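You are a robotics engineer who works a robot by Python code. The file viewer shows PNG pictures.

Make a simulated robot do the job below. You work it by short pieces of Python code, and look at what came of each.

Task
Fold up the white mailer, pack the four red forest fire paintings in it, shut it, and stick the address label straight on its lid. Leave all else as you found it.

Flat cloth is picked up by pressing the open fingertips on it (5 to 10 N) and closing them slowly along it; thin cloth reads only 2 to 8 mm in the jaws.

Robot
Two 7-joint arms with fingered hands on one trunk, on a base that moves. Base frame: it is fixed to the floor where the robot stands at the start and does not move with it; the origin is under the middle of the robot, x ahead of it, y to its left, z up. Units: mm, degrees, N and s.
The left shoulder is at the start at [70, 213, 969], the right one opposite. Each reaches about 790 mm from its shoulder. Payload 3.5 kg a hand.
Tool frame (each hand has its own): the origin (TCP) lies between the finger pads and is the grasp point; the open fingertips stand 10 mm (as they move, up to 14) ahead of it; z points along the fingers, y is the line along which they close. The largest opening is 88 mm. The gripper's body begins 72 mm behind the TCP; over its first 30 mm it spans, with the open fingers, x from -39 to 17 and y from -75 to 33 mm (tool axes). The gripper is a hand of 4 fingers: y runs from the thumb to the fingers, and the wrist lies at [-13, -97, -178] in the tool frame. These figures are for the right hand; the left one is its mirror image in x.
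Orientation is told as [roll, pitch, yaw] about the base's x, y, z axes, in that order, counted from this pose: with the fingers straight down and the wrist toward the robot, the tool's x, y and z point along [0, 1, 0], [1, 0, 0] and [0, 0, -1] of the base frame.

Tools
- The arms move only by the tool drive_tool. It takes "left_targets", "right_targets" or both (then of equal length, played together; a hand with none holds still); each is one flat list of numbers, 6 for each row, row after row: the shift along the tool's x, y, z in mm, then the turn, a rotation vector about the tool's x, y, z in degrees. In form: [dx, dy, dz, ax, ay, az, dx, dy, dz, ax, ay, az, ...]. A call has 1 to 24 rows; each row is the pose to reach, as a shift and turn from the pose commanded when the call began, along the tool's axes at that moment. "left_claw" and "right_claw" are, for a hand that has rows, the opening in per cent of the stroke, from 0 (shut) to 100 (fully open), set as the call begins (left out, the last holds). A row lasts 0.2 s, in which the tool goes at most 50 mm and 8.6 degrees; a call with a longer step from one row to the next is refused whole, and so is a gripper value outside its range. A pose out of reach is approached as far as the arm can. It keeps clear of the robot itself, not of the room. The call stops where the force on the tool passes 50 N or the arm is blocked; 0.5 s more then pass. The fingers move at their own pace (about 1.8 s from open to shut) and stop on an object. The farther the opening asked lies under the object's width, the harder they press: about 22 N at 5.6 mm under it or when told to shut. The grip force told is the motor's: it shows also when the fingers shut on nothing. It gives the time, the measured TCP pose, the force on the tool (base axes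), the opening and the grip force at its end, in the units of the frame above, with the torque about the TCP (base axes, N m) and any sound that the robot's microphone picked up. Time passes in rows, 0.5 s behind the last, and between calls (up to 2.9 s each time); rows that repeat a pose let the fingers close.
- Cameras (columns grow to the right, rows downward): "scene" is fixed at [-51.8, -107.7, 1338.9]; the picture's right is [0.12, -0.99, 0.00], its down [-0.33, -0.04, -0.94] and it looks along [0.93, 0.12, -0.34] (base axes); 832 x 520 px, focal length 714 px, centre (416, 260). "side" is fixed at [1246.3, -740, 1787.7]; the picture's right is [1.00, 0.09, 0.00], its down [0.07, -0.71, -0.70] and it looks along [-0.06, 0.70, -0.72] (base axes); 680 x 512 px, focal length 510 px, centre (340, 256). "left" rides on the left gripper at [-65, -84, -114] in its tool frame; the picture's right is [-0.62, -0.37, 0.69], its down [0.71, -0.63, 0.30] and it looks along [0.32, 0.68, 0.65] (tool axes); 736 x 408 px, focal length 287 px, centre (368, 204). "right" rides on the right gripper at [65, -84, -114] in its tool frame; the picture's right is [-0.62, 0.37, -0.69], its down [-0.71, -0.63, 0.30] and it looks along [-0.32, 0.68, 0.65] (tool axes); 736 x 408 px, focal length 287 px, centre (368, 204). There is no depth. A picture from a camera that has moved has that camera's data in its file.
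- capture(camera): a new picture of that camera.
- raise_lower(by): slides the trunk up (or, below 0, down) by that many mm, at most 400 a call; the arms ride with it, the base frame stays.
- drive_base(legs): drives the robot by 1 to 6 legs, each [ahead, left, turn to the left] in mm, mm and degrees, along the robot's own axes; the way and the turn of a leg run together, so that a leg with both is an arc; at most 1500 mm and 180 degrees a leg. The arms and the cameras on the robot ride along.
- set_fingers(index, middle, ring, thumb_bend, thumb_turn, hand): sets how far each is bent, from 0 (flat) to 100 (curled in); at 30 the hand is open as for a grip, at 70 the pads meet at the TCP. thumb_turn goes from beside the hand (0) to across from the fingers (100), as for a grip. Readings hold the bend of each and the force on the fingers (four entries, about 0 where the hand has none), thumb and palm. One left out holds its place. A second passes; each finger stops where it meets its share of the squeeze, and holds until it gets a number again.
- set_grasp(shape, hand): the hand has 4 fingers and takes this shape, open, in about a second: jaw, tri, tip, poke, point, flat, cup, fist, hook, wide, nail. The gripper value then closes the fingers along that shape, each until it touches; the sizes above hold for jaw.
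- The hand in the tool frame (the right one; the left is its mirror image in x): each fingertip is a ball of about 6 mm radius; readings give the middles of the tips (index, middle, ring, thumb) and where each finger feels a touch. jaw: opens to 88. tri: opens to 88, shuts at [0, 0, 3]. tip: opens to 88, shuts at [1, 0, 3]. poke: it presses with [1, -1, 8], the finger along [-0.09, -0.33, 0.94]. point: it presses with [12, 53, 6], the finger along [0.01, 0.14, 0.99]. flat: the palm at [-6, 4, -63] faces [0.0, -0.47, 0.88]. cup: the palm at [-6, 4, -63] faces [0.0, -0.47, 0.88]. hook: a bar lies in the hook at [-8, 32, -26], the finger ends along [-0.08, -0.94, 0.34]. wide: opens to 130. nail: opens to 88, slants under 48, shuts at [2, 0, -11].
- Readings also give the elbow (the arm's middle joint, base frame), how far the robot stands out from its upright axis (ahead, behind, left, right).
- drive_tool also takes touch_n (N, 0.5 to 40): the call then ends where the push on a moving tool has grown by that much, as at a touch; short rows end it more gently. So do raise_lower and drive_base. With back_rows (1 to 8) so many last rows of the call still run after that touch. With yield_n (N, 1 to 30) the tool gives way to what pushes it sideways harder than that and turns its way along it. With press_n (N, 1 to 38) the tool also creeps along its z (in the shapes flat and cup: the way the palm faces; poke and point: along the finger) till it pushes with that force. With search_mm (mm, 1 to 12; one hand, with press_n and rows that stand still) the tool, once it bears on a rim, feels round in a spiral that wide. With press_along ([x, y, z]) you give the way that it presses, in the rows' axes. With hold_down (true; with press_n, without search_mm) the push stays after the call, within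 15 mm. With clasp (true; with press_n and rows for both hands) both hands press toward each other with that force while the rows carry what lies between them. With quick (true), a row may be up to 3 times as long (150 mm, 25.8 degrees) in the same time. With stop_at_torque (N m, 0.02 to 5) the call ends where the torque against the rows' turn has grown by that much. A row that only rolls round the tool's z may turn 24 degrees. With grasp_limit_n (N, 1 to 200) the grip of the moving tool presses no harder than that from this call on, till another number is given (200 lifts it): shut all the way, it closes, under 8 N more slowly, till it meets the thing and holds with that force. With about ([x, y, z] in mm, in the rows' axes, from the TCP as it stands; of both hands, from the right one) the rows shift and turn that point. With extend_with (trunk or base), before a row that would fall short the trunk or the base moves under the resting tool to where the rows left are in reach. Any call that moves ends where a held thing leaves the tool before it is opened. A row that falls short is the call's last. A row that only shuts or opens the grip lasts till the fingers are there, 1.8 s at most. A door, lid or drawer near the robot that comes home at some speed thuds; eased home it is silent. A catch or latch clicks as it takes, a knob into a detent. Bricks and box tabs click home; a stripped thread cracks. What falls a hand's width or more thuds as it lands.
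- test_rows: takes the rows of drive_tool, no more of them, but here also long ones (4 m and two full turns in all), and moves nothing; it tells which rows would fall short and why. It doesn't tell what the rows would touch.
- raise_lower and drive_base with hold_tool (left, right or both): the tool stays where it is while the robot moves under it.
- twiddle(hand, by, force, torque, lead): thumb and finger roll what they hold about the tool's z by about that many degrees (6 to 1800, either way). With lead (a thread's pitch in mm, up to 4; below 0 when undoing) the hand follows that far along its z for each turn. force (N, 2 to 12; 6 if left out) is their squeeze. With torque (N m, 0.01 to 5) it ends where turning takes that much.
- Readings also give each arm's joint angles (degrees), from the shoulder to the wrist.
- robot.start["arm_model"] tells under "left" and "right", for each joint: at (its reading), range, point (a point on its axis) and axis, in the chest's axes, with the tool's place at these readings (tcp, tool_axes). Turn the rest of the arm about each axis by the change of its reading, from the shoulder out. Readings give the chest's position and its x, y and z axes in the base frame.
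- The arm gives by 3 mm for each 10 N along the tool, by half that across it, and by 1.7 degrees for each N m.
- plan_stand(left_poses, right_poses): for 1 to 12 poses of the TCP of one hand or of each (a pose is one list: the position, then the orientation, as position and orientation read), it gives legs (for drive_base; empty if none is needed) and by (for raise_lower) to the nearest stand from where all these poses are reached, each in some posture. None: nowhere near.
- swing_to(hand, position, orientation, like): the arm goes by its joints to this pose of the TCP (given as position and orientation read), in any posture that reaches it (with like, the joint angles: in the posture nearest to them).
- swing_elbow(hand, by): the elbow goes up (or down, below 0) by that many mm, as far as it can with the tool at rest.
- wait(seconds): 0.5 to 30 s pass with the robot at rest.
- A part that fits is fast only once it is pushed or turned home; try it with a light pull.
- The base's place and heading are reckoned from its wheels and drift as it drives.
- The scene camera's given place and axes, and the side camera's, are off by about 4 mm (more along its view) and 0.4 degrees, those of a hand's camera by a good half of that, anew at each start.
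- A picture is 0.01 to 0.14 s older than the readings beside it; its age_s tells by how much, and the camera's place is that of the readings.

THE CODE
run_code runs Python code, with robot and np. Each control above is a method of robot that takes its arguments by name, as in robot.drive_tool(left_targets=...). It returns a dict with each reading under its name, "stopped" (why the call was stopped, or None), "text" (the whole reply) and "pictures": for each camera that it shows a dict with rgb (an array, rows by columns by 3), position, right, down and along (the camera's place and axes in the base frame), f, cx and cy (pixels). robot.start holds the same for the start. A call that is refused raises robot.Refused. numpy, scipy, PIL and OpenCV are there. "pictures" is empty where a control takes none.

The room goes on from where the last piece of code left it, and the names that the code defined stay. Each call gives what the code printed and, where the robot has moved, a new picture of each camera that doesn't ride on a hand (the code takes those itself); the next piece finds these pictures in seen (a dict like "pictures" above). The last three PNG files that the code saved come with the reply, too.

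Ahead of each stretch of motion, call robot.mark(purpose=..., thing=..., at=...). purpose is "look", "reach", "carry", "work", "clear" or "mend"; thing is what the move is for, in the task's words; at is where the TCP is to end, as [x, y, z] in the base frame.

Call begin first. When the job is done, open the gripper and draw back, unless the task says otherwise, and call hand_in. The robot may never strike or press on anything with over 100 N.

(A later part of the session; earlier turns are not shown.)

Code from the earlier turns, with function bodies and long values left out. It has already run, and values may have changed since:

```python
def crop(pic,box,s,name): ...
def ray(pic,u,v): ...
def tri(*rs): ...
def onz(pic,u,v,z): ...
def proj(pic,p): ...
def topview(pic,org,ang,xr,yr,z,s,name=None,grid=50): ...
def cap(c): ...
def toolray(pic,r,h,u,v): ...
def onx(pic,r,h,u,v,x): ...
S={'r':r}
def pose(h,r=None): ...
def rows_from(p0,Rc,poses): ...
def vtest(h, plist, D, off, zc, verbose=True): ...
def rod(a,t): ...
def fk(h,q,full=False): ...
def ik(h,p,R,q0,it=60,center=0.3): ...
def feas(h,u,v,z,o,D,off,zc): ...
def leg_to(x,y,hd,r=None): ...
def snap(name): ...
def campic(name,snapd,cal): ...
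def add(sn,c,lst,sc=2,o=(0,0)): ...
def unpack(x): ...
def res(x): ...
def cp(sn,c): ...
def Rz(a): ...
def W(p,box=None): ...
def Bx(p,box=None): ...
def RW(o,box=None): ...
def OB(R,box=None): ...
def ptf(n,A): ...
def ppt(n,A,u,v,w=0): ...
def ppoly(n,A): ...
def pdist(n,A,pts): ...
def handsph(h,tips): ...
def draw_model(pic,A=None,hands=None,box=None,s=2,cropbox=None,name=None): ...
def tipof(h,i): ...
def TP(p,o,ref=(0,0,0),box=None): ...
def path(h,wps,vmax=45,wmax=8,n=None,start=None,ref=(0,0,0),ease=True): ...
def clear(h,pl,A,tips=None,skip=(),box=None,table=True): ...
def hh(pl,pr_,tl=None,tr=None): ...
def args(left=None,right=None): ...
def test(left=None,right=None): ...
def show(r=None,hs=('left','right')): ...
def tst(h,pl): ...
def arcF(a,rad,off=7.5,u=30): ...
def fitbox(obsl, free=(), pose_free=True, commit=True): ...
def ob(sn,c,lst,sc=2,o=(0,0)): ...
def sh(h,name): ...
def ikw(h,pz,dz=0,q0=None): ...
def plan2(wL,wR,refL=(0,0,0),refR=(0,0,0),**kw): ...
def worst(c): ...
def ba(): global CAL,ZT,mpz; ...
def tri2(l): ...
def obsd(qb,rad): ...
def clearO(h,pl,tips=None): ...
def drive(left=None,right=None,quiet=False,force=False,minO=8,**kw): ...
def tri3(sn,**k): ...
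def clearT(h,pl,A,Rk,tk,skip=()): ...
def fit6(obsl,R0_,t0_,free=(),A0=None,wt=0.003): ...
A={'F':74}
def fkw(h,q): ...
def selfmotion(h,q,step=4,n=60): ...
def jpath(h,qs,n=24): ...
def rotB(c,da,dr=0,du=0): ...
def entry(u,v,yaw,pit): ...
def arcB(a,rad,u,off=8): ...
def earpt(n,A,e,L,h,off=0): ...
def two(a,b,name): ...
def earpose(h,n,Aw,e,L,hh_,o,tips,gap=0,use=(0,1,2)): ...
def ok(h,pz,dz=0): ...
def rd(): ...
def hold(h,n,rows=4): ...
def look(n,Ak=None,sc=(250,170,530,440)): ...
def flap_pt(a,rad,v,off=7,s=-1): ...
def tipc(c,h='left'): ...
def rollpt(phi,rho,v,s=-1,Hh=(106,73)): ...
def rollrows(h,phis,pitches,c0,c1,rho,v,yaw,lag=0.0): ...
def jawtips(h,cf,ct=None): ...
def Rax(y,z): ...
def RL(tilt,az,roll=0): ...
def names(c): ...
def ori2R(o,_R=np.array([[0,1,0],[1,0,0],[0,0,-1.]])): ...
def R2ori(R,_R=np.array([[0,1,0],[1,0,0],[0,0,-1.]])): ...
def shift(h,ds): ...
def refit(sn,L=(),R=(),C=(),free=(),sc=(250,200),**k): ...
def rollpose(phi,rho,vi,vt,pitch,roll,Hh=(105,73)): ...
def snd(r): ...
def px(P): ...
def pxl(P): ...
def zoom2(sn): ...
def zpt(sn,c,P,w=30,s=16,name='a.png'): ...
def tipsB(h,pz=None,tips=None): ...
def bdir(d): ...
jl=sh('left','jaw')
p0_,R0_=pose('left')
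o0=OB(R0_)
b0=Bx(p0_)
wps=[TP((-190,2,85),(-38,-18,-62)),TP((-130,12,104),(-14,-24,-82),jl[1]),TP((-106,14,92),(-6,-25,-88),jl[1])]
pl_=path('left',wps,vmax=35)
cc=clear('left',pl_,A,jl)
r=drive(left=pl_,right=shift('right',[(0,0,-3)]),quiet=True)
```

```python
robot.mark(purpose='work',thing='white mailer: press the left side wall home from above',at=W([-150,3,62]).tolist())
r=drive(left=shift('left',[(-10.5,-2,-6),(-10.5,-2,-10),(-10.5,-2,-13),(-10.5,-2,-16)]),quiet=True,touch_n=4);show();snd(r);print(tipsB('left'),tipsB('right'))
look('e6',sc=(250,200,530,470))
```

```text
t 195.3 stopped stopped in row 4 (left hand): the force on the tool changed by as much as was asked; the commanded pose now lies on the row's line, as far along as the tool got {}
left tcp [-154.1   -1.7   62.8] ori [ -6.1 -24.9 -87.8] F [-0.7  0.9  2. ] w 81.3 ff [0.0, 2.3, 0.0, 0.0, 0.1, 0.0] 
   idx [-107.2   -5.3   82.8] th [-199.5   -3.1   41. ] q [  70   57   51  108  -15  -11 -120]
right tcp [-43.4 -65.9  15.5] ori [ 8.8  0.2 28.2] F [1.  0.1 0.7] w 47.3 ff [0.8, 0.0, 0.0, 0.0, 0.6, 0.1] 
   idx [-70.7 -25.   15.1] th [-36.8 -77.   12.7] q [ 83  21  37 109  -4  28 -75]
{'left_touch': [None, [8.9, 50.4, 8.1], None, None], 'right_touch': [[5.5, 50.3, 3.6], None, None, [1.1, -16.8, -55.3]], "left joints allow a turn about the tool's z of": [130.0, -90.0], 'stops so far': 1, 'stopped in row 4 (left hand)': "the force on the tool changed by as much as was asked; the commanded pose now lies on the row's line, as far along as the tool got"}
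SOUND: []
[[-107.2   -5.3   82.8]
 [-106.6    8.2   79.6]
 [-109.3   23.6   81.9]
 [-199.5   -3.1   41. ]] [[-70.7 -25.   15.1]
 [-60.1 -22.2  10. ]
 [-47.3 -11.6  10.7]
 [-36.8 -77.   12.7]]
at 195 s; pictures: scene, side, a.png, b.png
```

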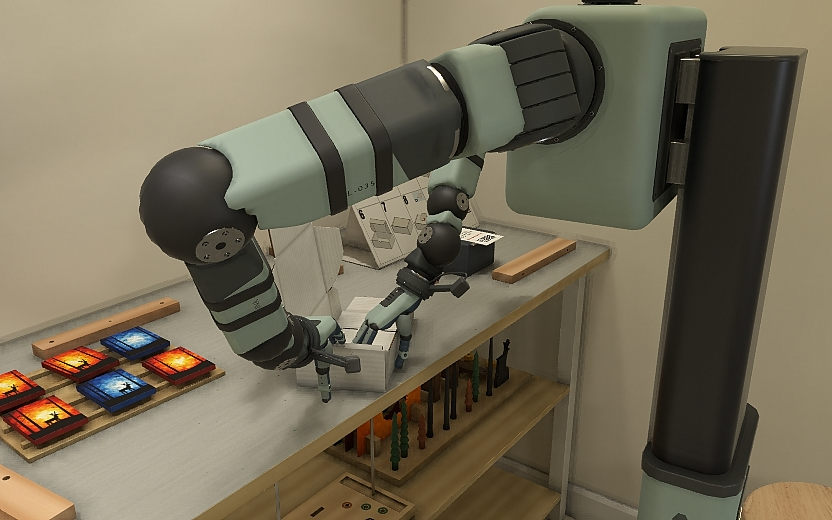

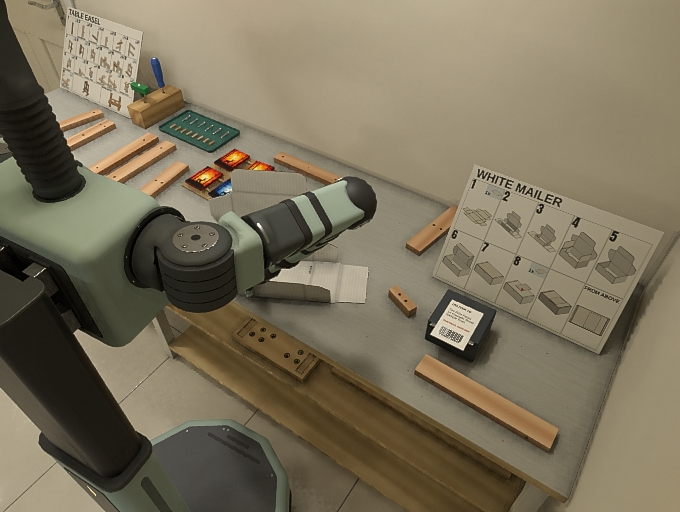

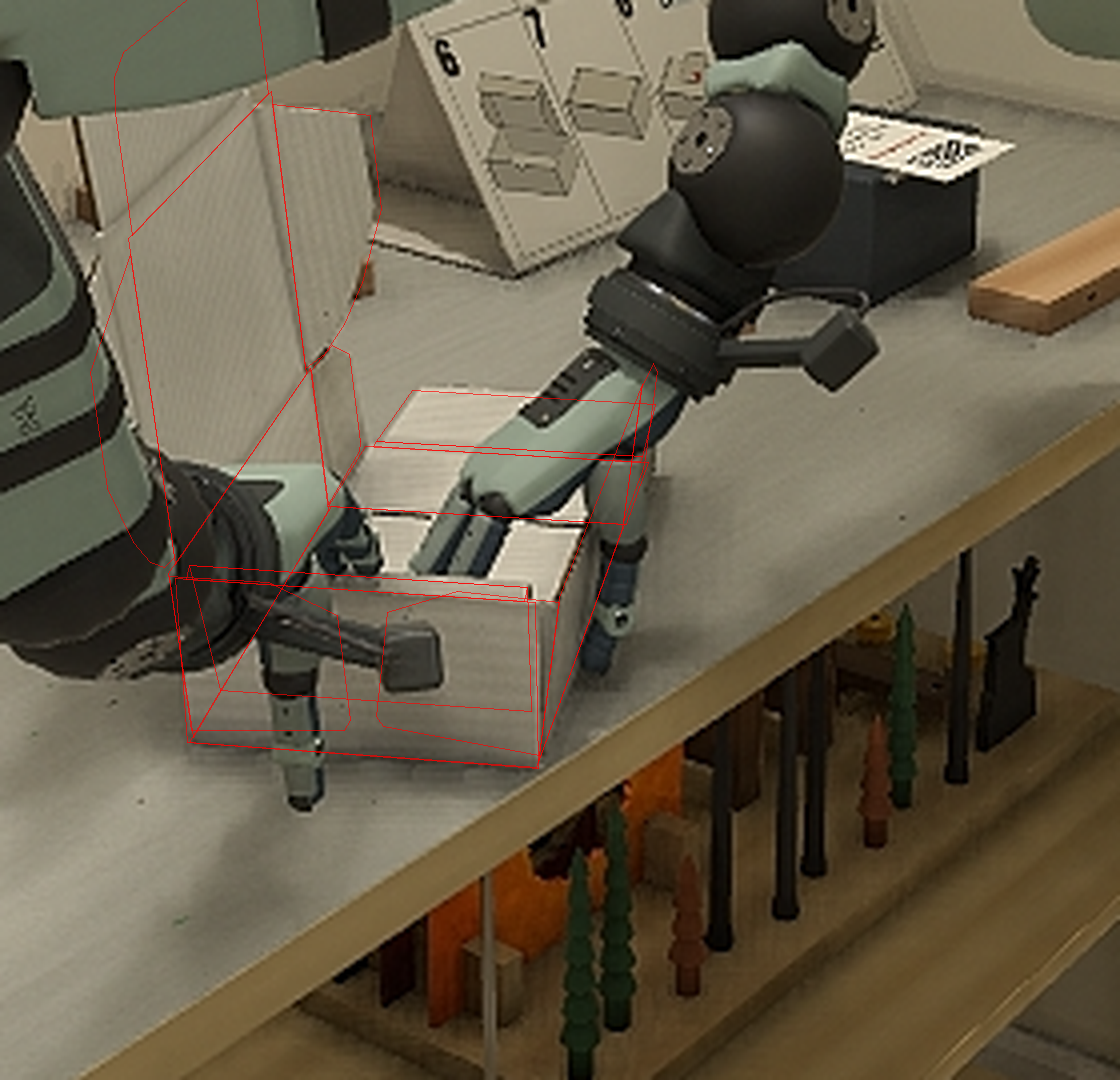

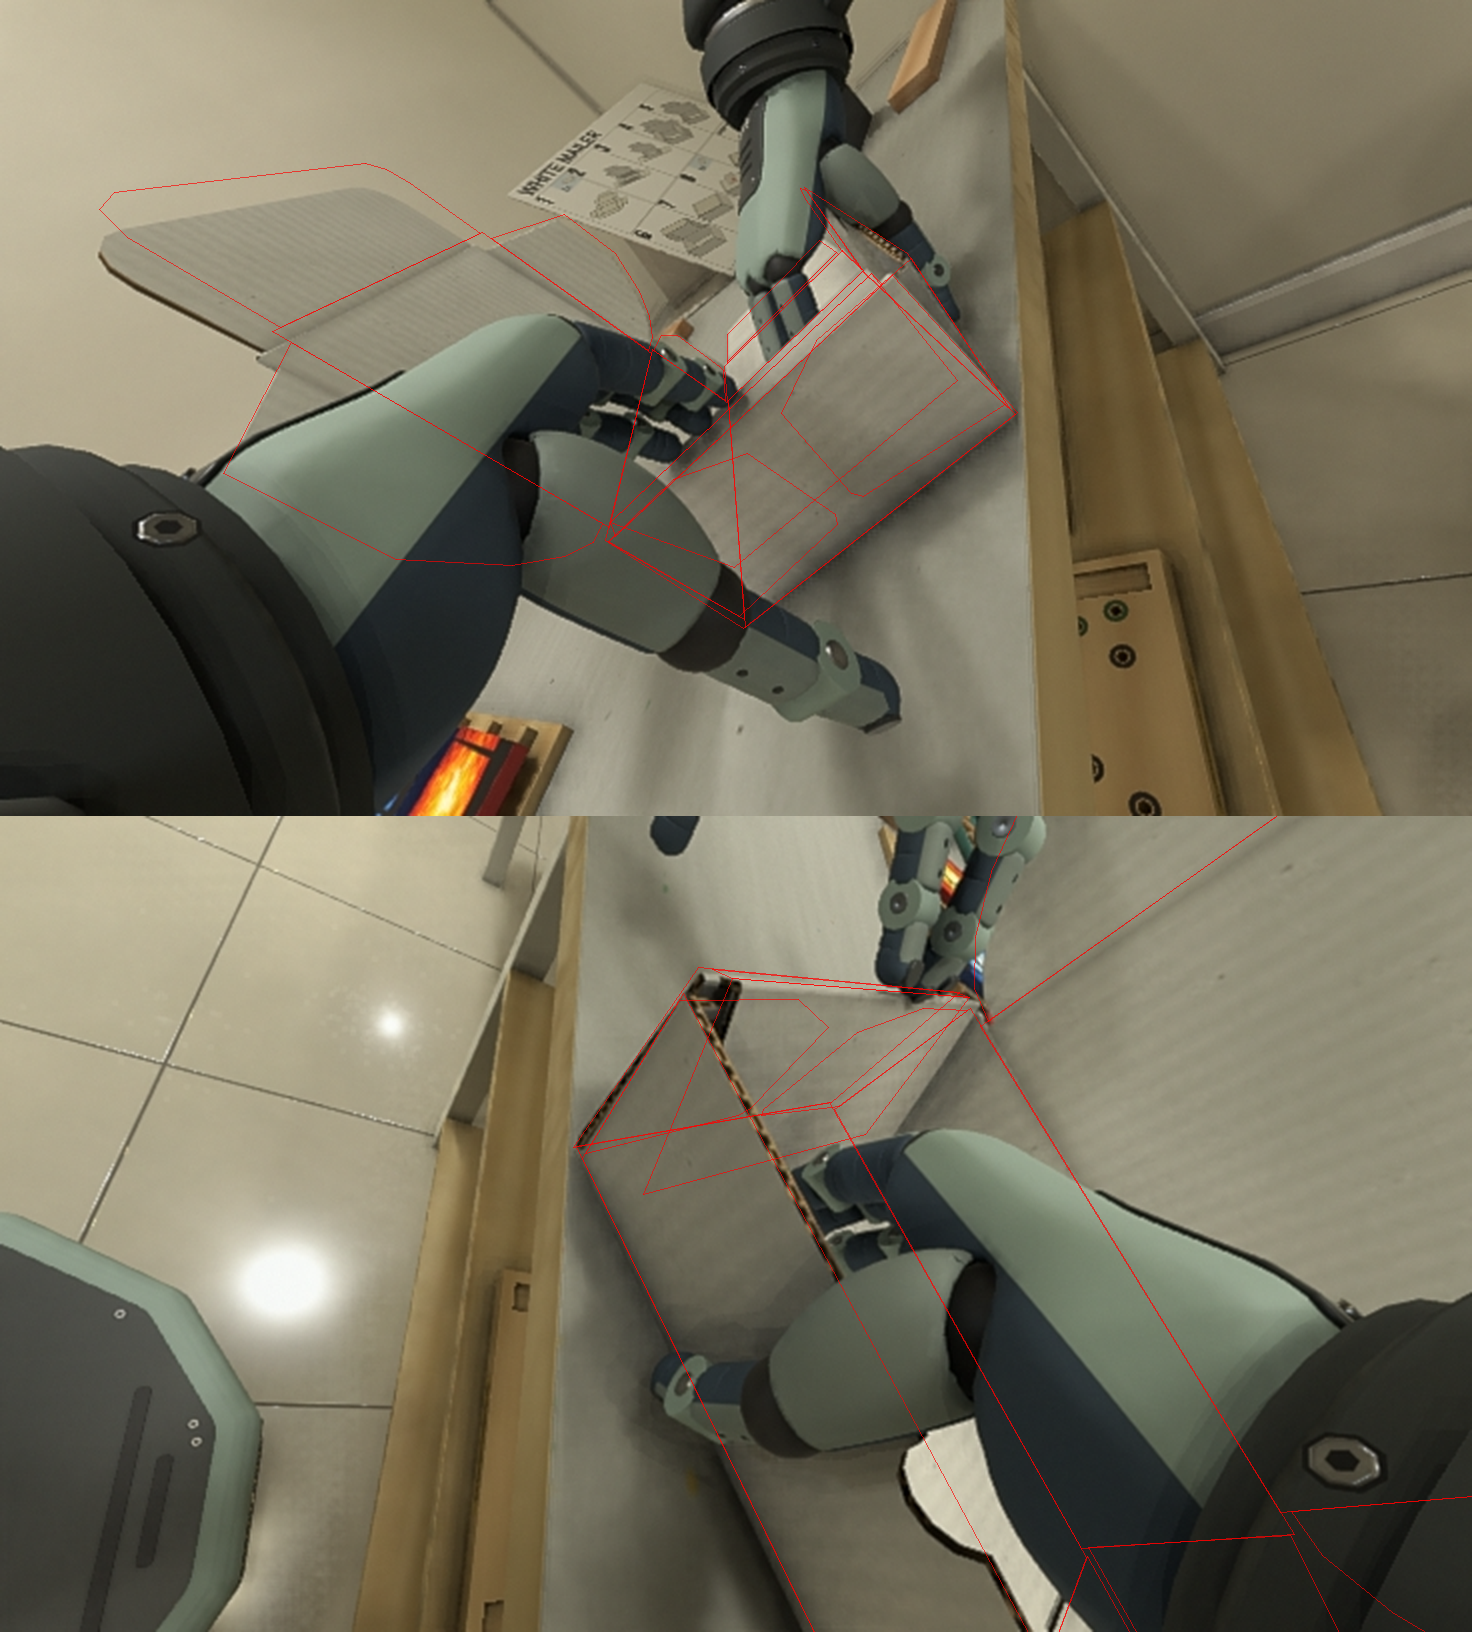

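```python
def press(h,n,pl=None,rows=4,keep=True,**k):
    p,R=pose(h);d=R.T@np.array([0,0,-1.])
    rw=rows_from(p,R,pl) if pl else [0.]*6*rows
    S['r']=robot.drive_tool(**{h+'_targets':rw},press_n=n,press_along=d.tolist(),hold_down=keep,**k);return S['r']
tm=np.array(S['r']['left_fingertips'][1]);tb=tipsB('left')[1]
pl_=path('left',[TP(tb+[2,0,0],(-4,-32,-89),tm)],n=3,ref=tm);pl_+=[pl_[-1]]*2
r=press('left',12,pl_);show();snd(r);print(tipsB('left'),tipsB('right'))
look('e7',sc=(250,200,530,470));two(zpt('e7','left',(-107,-64,71),name=None)[0],zpt('e7','right',(-107,-64,71),name=None)[0],'c.png')
```

```text
t 199.4 stopped stopped in row 5 (right hand): the held thing left the tool; the commanded pose is now the measured one {}
left tcp [-147.8    0.3   55.3] ori [ -3.4 -33.3 -88.9] F [-0.9  0.2  3.3] w 81.0 ff [0.0, 4.2, 0.1, 0.1, 0.1, 0.1] 
   idx [-104.3   -4.2   81.7] th [-189.6   -0.1   27.1] q [  63   56   52  102  -26  -18 -123]
right tcp [-43.5 -65.9  15.3] ori [ 8.9  0.6 28.2] F [ 1.1 -0.3 -0.3] w 46.8 ff [0.7, 0.0, 0.0, 0.1, 0.3, 0.0] 
   idx [-70.8 -25.   14.6] th [-36.9 -77.1  12.6] q [ 84  21  37 109  -3  27 -75]
{'left_mean force': [-3.6, 0.09, 6.73], 'left_touch': [None, [10.1, 50.6, 9.2], None, None], 'right_mean force': [0.92, -0.49, 0.0], 'right_touch': [[3.4, 52.7, 2.8], None, None, [1.1, -15.8, -55.2]], "left joints allow a turn about the tool's z of": [120.0, -100.0], 'stops so far': 1, 'stopped in row 5 (right hand)': 'the held thing left the tool; the commanded pose is now the measured one'}
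SOUND: []
[[-104.3   -4.2   81.7]
 [-104.2    9.5   79.2]
 [-106.4   24.7   81.8]
 [-189.6   -0.1   27.1]] [[-70.8 -25.   14.6]
 [-60.  -19.1  10.6]
 [-47.4 -11.6  10.2]
 [-36.9 -77.1  12.6]]
at 199 s; pictures: scene, side, a.png, b.png, c.png
```

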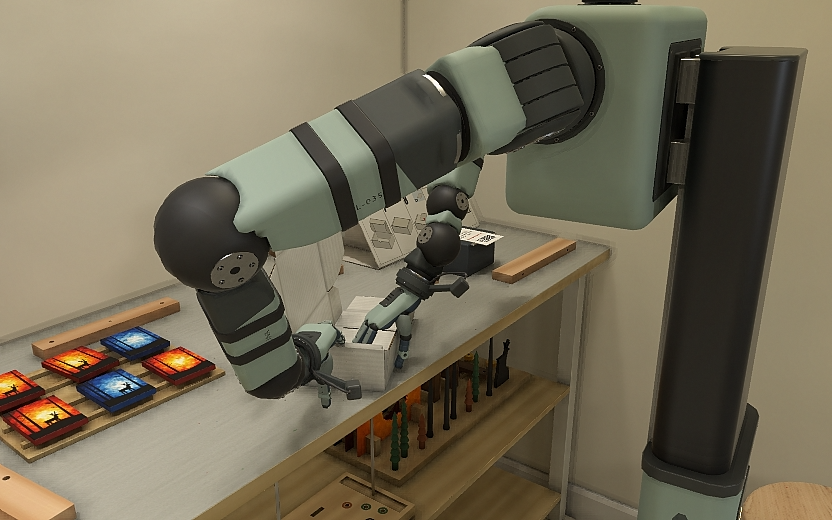

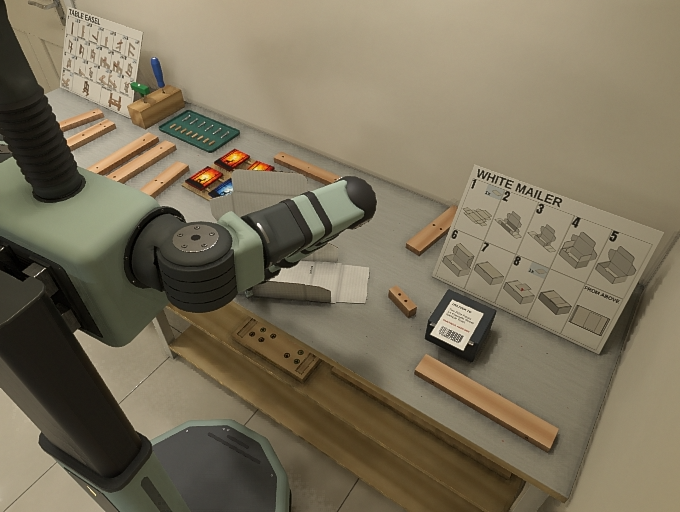

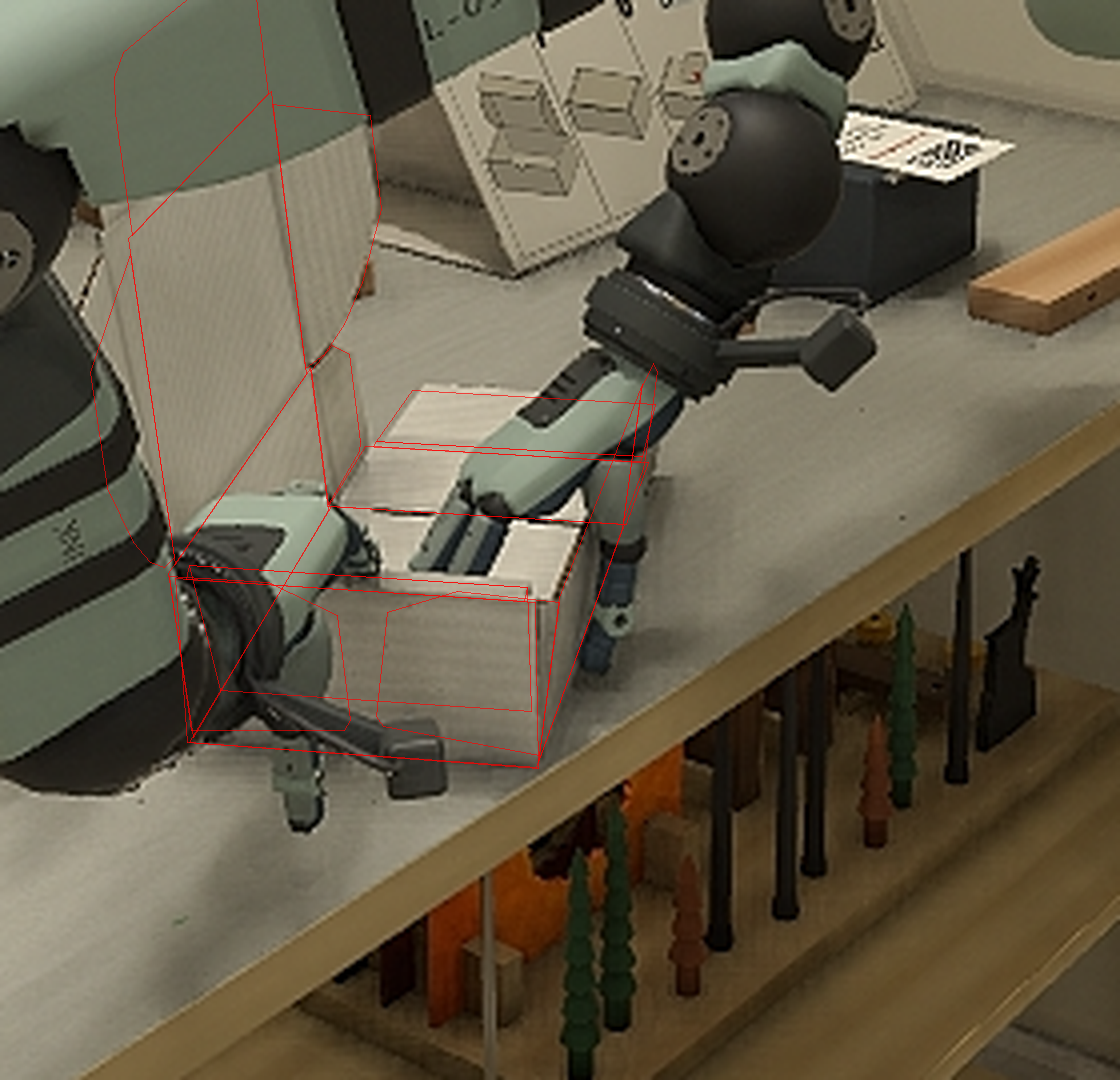

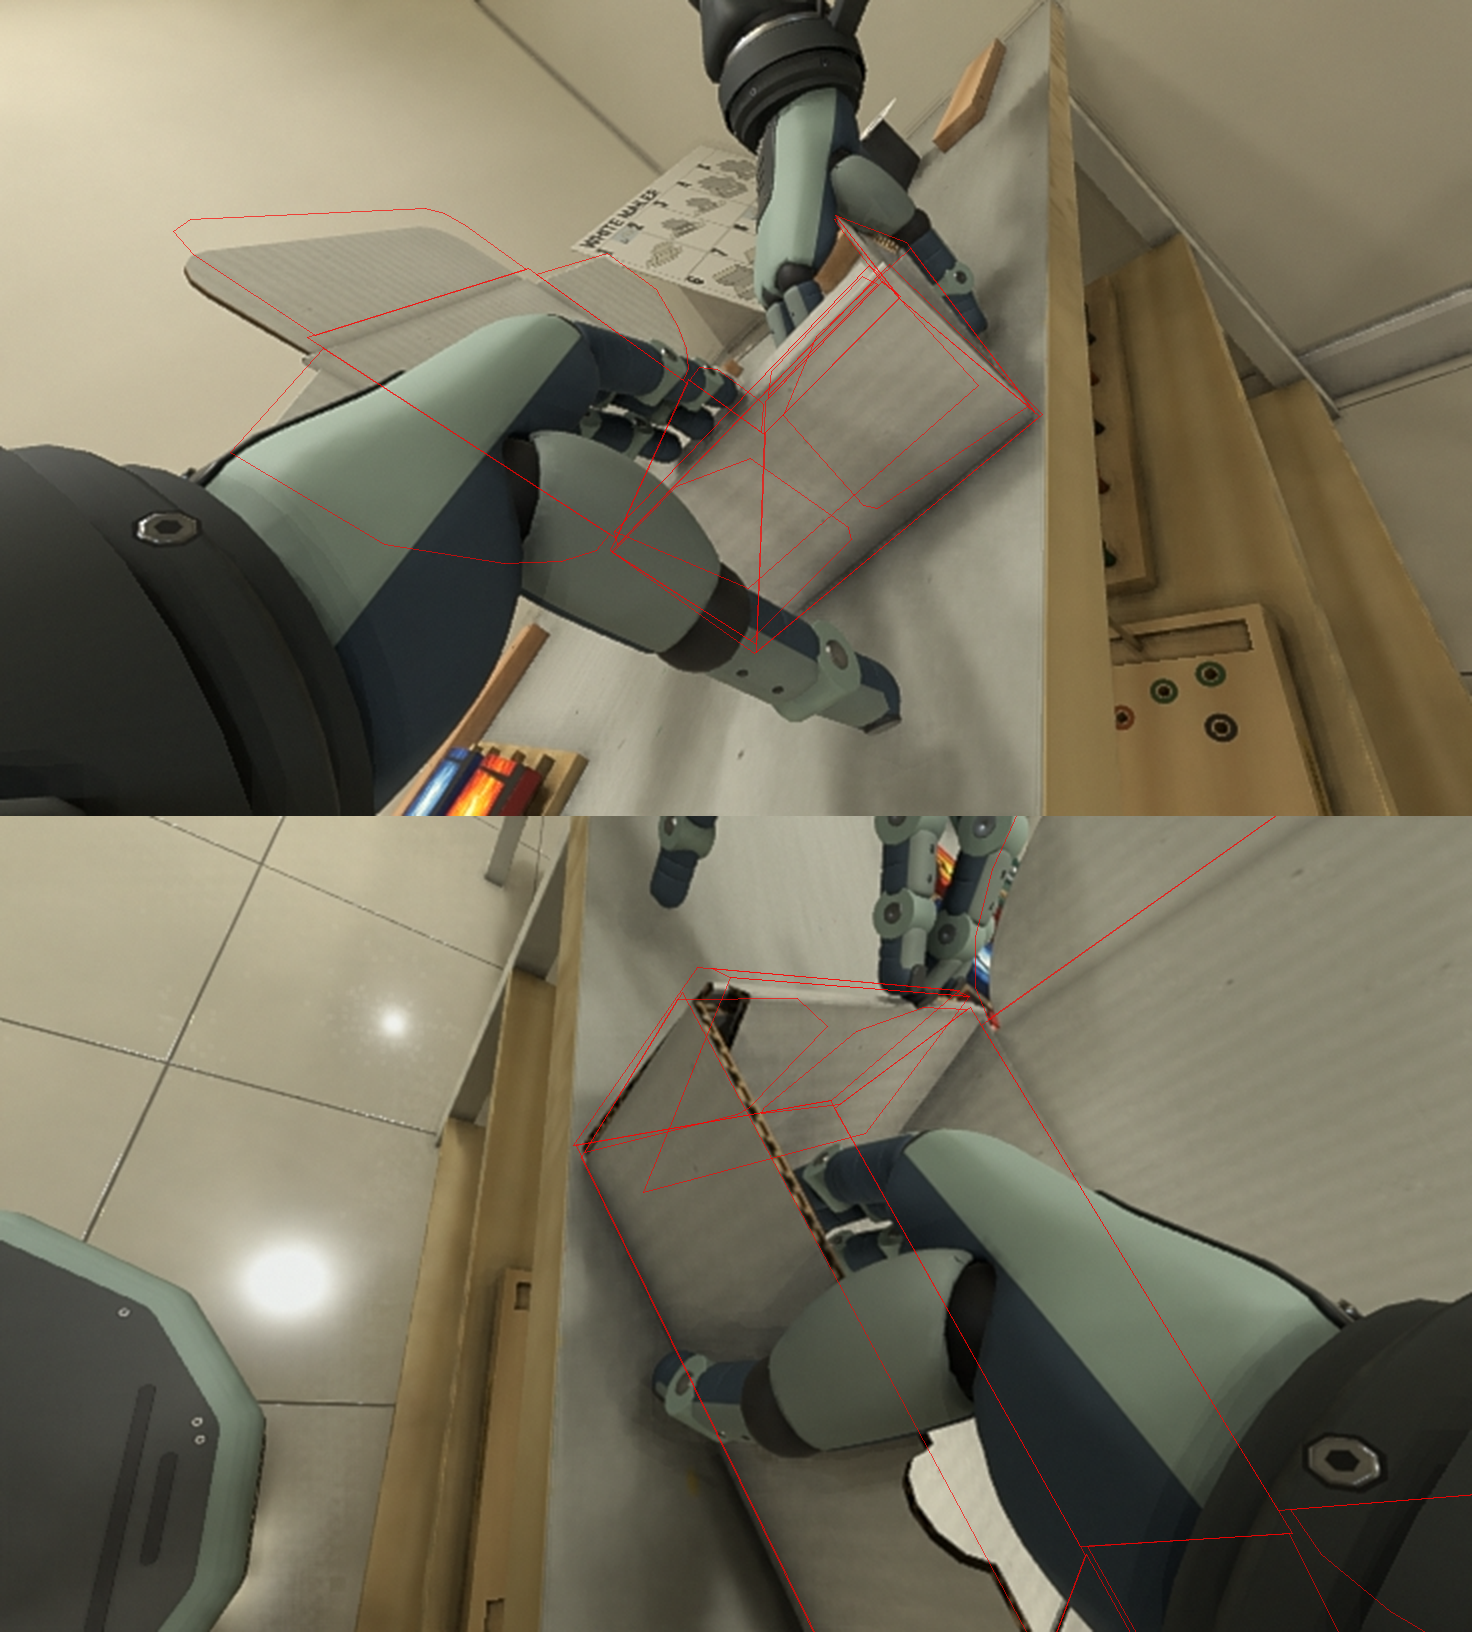

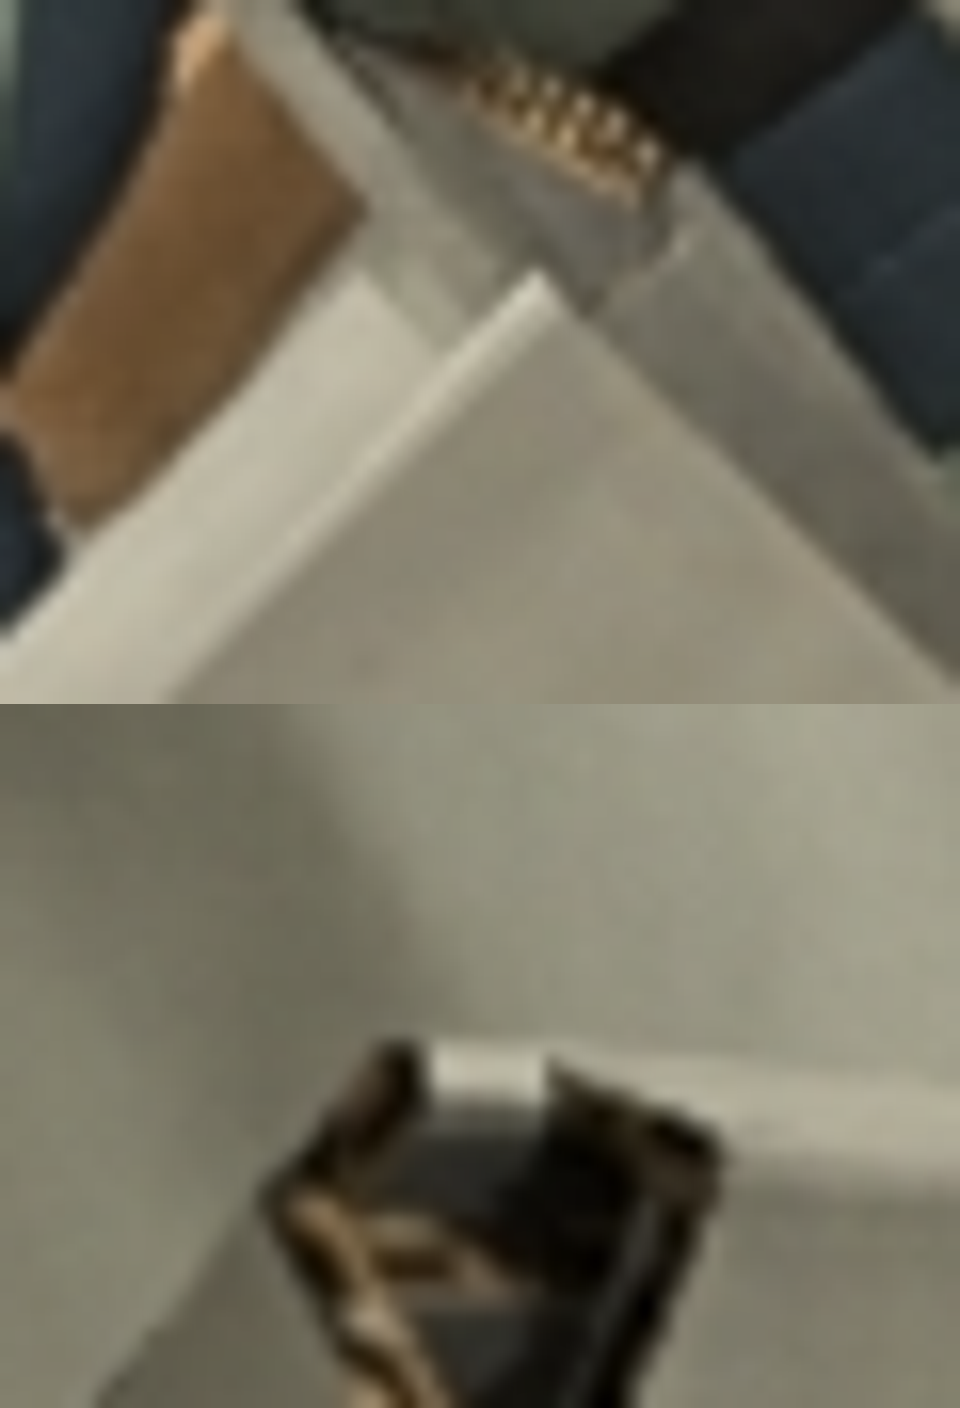

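```python
robot.mark(purpose='work',thing='white mailer: push the left inner panel home',at=W([-68,-66,18]).tolist())
r=drive(left=shift('left',[(0,0,-1),(0,0,-2),(0,0,-3)]),right=shift('right',[(-2,0,1.5),(-6,0,3),(-11,0,3),(-16,0,3),(-20,0,3),(-23,0,3),(-25,0,3),(-26,0,3)]),quiet=True,right_claw=100);show();snd(r);print(tipsB('left'),tipsB('right'))
look('e8',sc=(250,200,530,470));two(zpt('e8','left',(-107,-64,71),name=None)[0],zpt('e8','right',(-107,-64,71),name=None)[0],'c.png')
```

```text
t 201.6 stopped None {}
left tcp [-149.1    1.7   50.1] ori [ -3.6 -32.7 -88.7] F [ 0.2 -0.1  1.2] w 81.1 ff [0.1, 0.0, 0.0, 0.1, 0.0, 0.1] 
   idx [-106.8   -2.8   75.1] th [-191.2    1.1   22.3] q [  62   55   52  101  -26  -18 -123]
right tcp [-69.3 -64.8  20.1] ori [ 8.9  0.  28.1] F [ 2.4 -0.3  6. ] w 0.0 ff [13.1, 0.0, 0.0, 0.0, 7.2, 0.1] 
   idx [-117.4    3.9   46.1] th [-111.4  -32.5   60.9] q [ 83  18  39 109  -2  31 -72]
{'right_touch': [[11.1, 45.5, -49.3], None, None, [25.6, 52.0, -36.6]], "left joints allow a turn about the tool's z of": [120.0, -100.0], "right joints allow a turn about the tool's z of": [50.0, -140.0], 'stops so far': 1}
SOUND: []
[[-106.8   -2.8   75.1]
 [-105.4   12.    74.1]
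 [-107.5   26.3   76.1]
 [-191.2    1.1   22.3]] [[-117.4    3.9   46.1]
 [-101.5   19.9   36.9]
 [ -80.5   22.5   35.6]
 [-111.4  -32.5   60.9]]
at 202 s; pictures: scene, side, a.png, b.png, c.png
```

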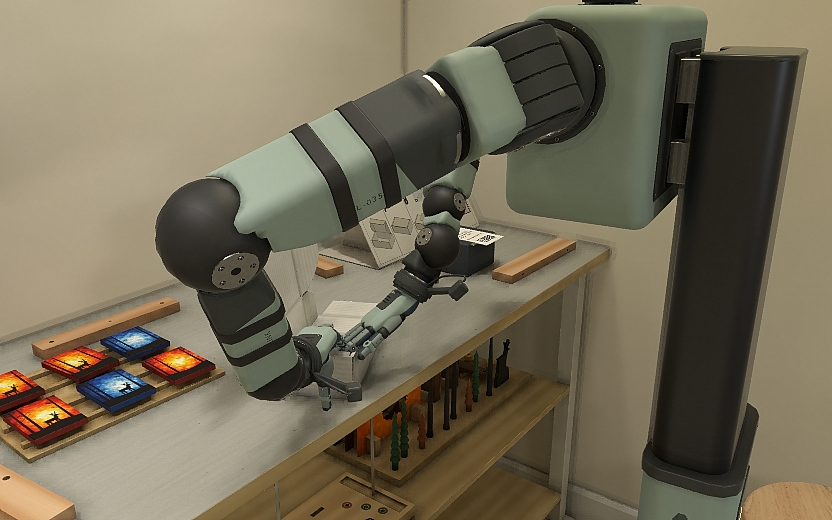

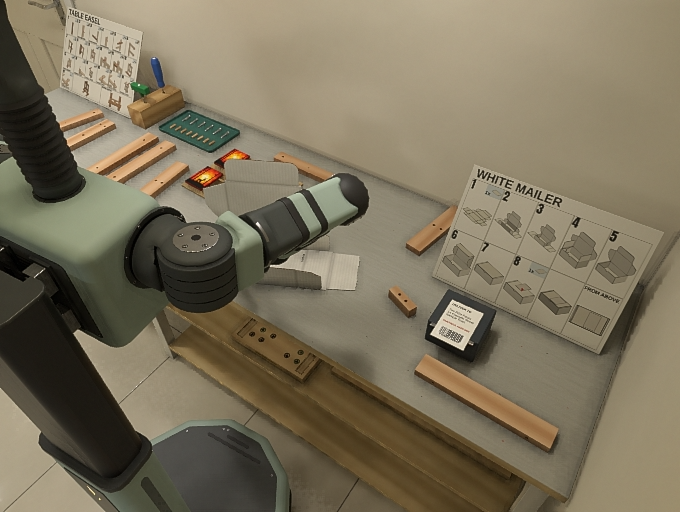

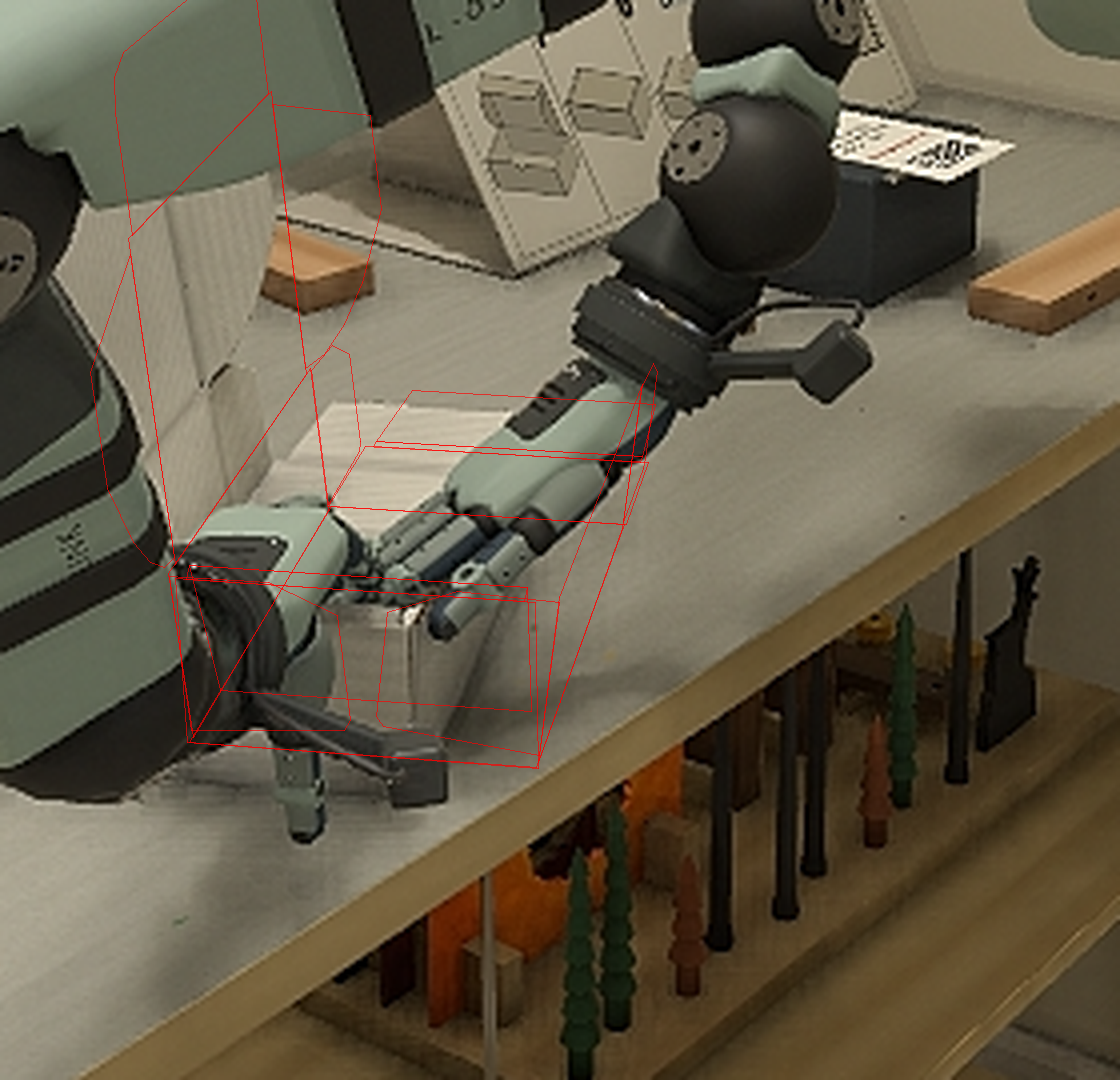

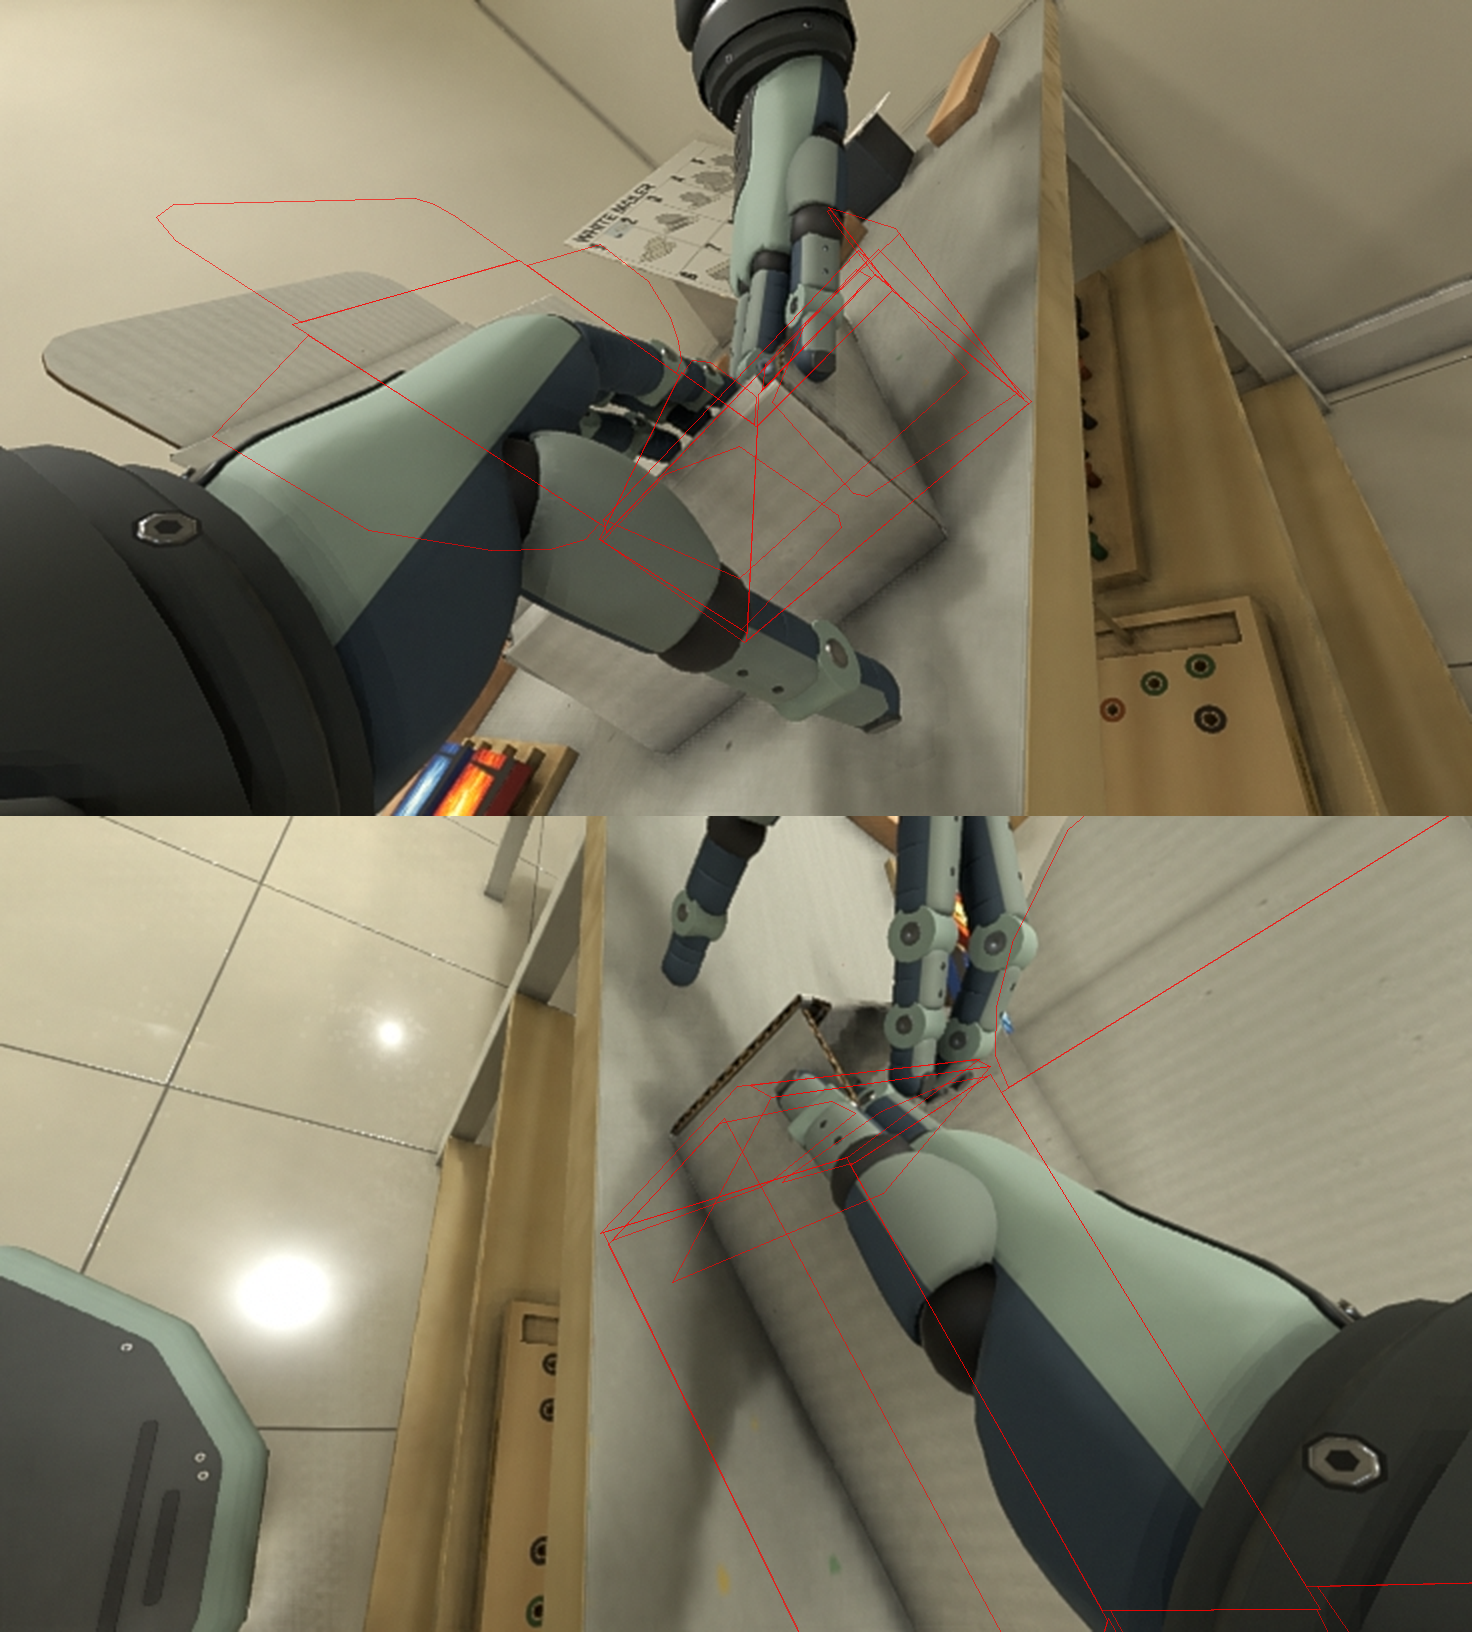

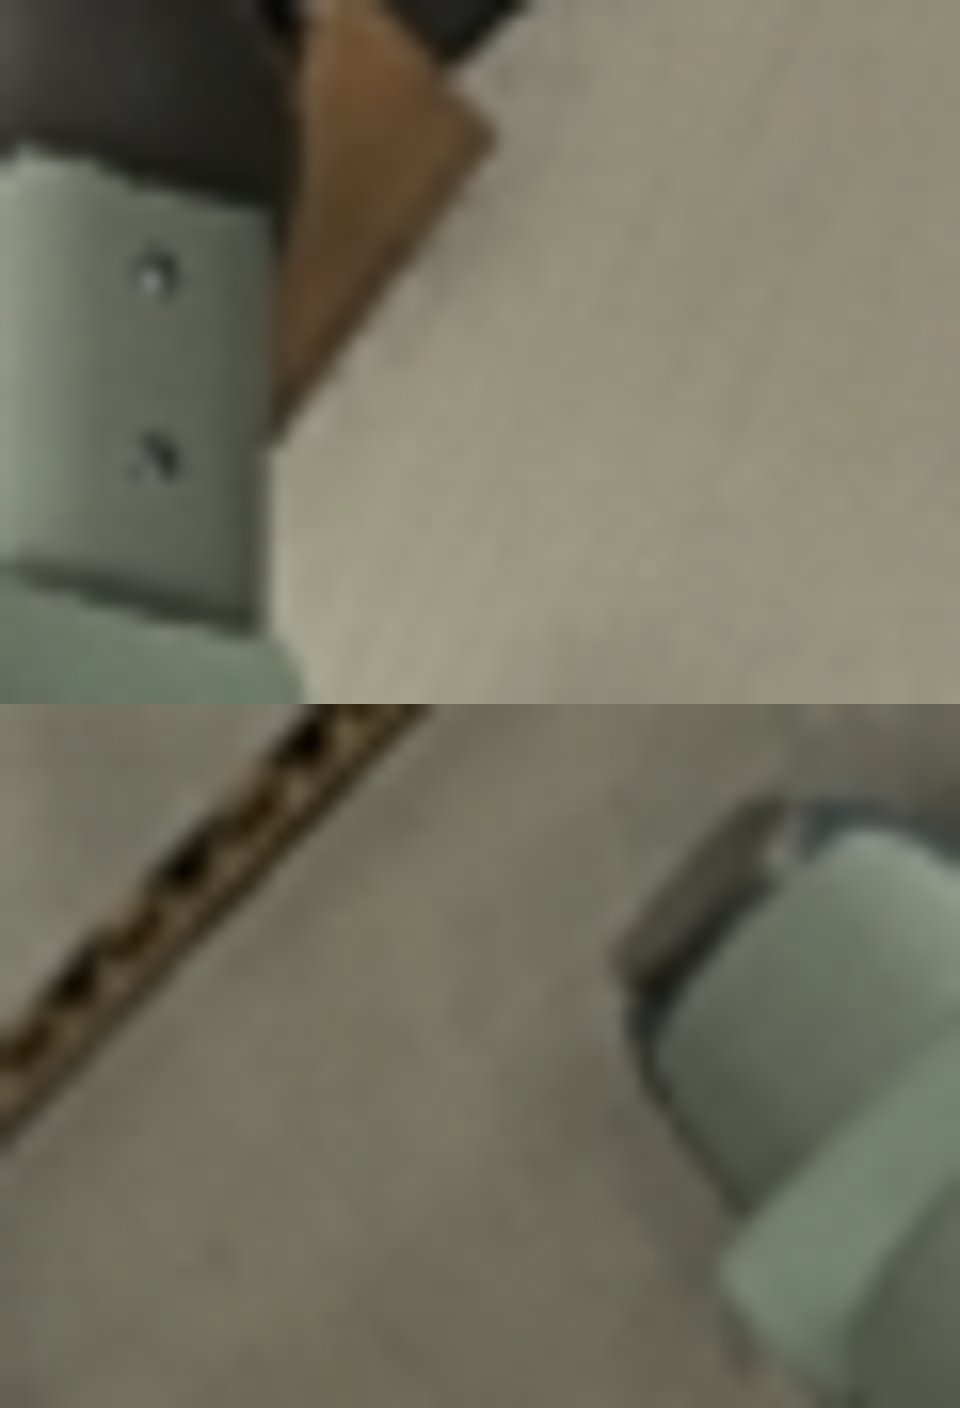

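```python
refit('e8',L=[('ol',-179,-68,775,380),('ol',-109,-68,947,536),('ol',-109,68,667,755),('ol',-179,68,510,660)],R=[('ol',-179,-68,800,996),('ol',-109,-68,673,1135)],C=[('ol',-179,-68,410,620),('ir',250.5,61,328,404)],free=('ol',))
show();print(tipsB('left'),tipsB('right'));print(S['r']['right_shape'],S['r']['right_bend'],S['r']['left_shape'])
im,bx=zpt('e8','right',(-90,-30,60),w=70,s=8,name='c.png')
```

```text
box in BOX0 [-141.    31.7    0. ] 23.52 {'ol': np.float64(89.2)} res [ 0.6  1.   1.  -1.7 -1.4  0.3 -1.1 -2.9  1.8 -0.4 -0.7  0.3 -1.5  1.3 -0.  -0.1]
t 201.6 stopped None {}
left tcp [-122.3  -42.2   50.1] ori [ -3.6 -32.7 -87.7] F [ 0.2 -0.1  1.2] w 81.1 ff [0.1, 0.0, 0.0, 0.1, 0.0, 0.1] 
   idx [-80.  -45.9  75.1] th [-164.4  -43.5   22.3] q [  62   55   52  101  -26  -18 -123]
right tcp [ -41.3 -107.2   20.1] ori [ 8.9  0.  29.1] F [ 2.4 -0.3  6. ] w 0.0 ff [13.1, 0.0, 0.0, 0.0, 7.2, 0.1] 
   idx [-90.7 -39.4  46.1] th [-84.  -75.6  60.9] q [ 83  18  39 109  -2  31 -72]
{'right_touch': [[11.1, 45.5, -49.3], None, None, [25.6, 52.0, -36.6]], "left joints allow a turn about the tool's z of": [120.0, -100.0], "right joints allow a turn about the tool's z of": [50.0, -140.0], 'stops so far': 1}
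[[ -80.   -45.9   75.1]
 [ -78.9  -31.1   74.1]
 [ -81.2  -16.8   76.1]
 [-164.4  -43.5   22.3]] [[-90.7 -39.4  46.1]
 [-75.  -23.1  36.9]
 [-54.1 -20.1  35.6]
 [-84.  -75.6  60.9]]
flat [0.0, 0.0, 1.0, 70.0, 1.0] jaw
at 202 s; pictures: a.png, b.png, c.png
```

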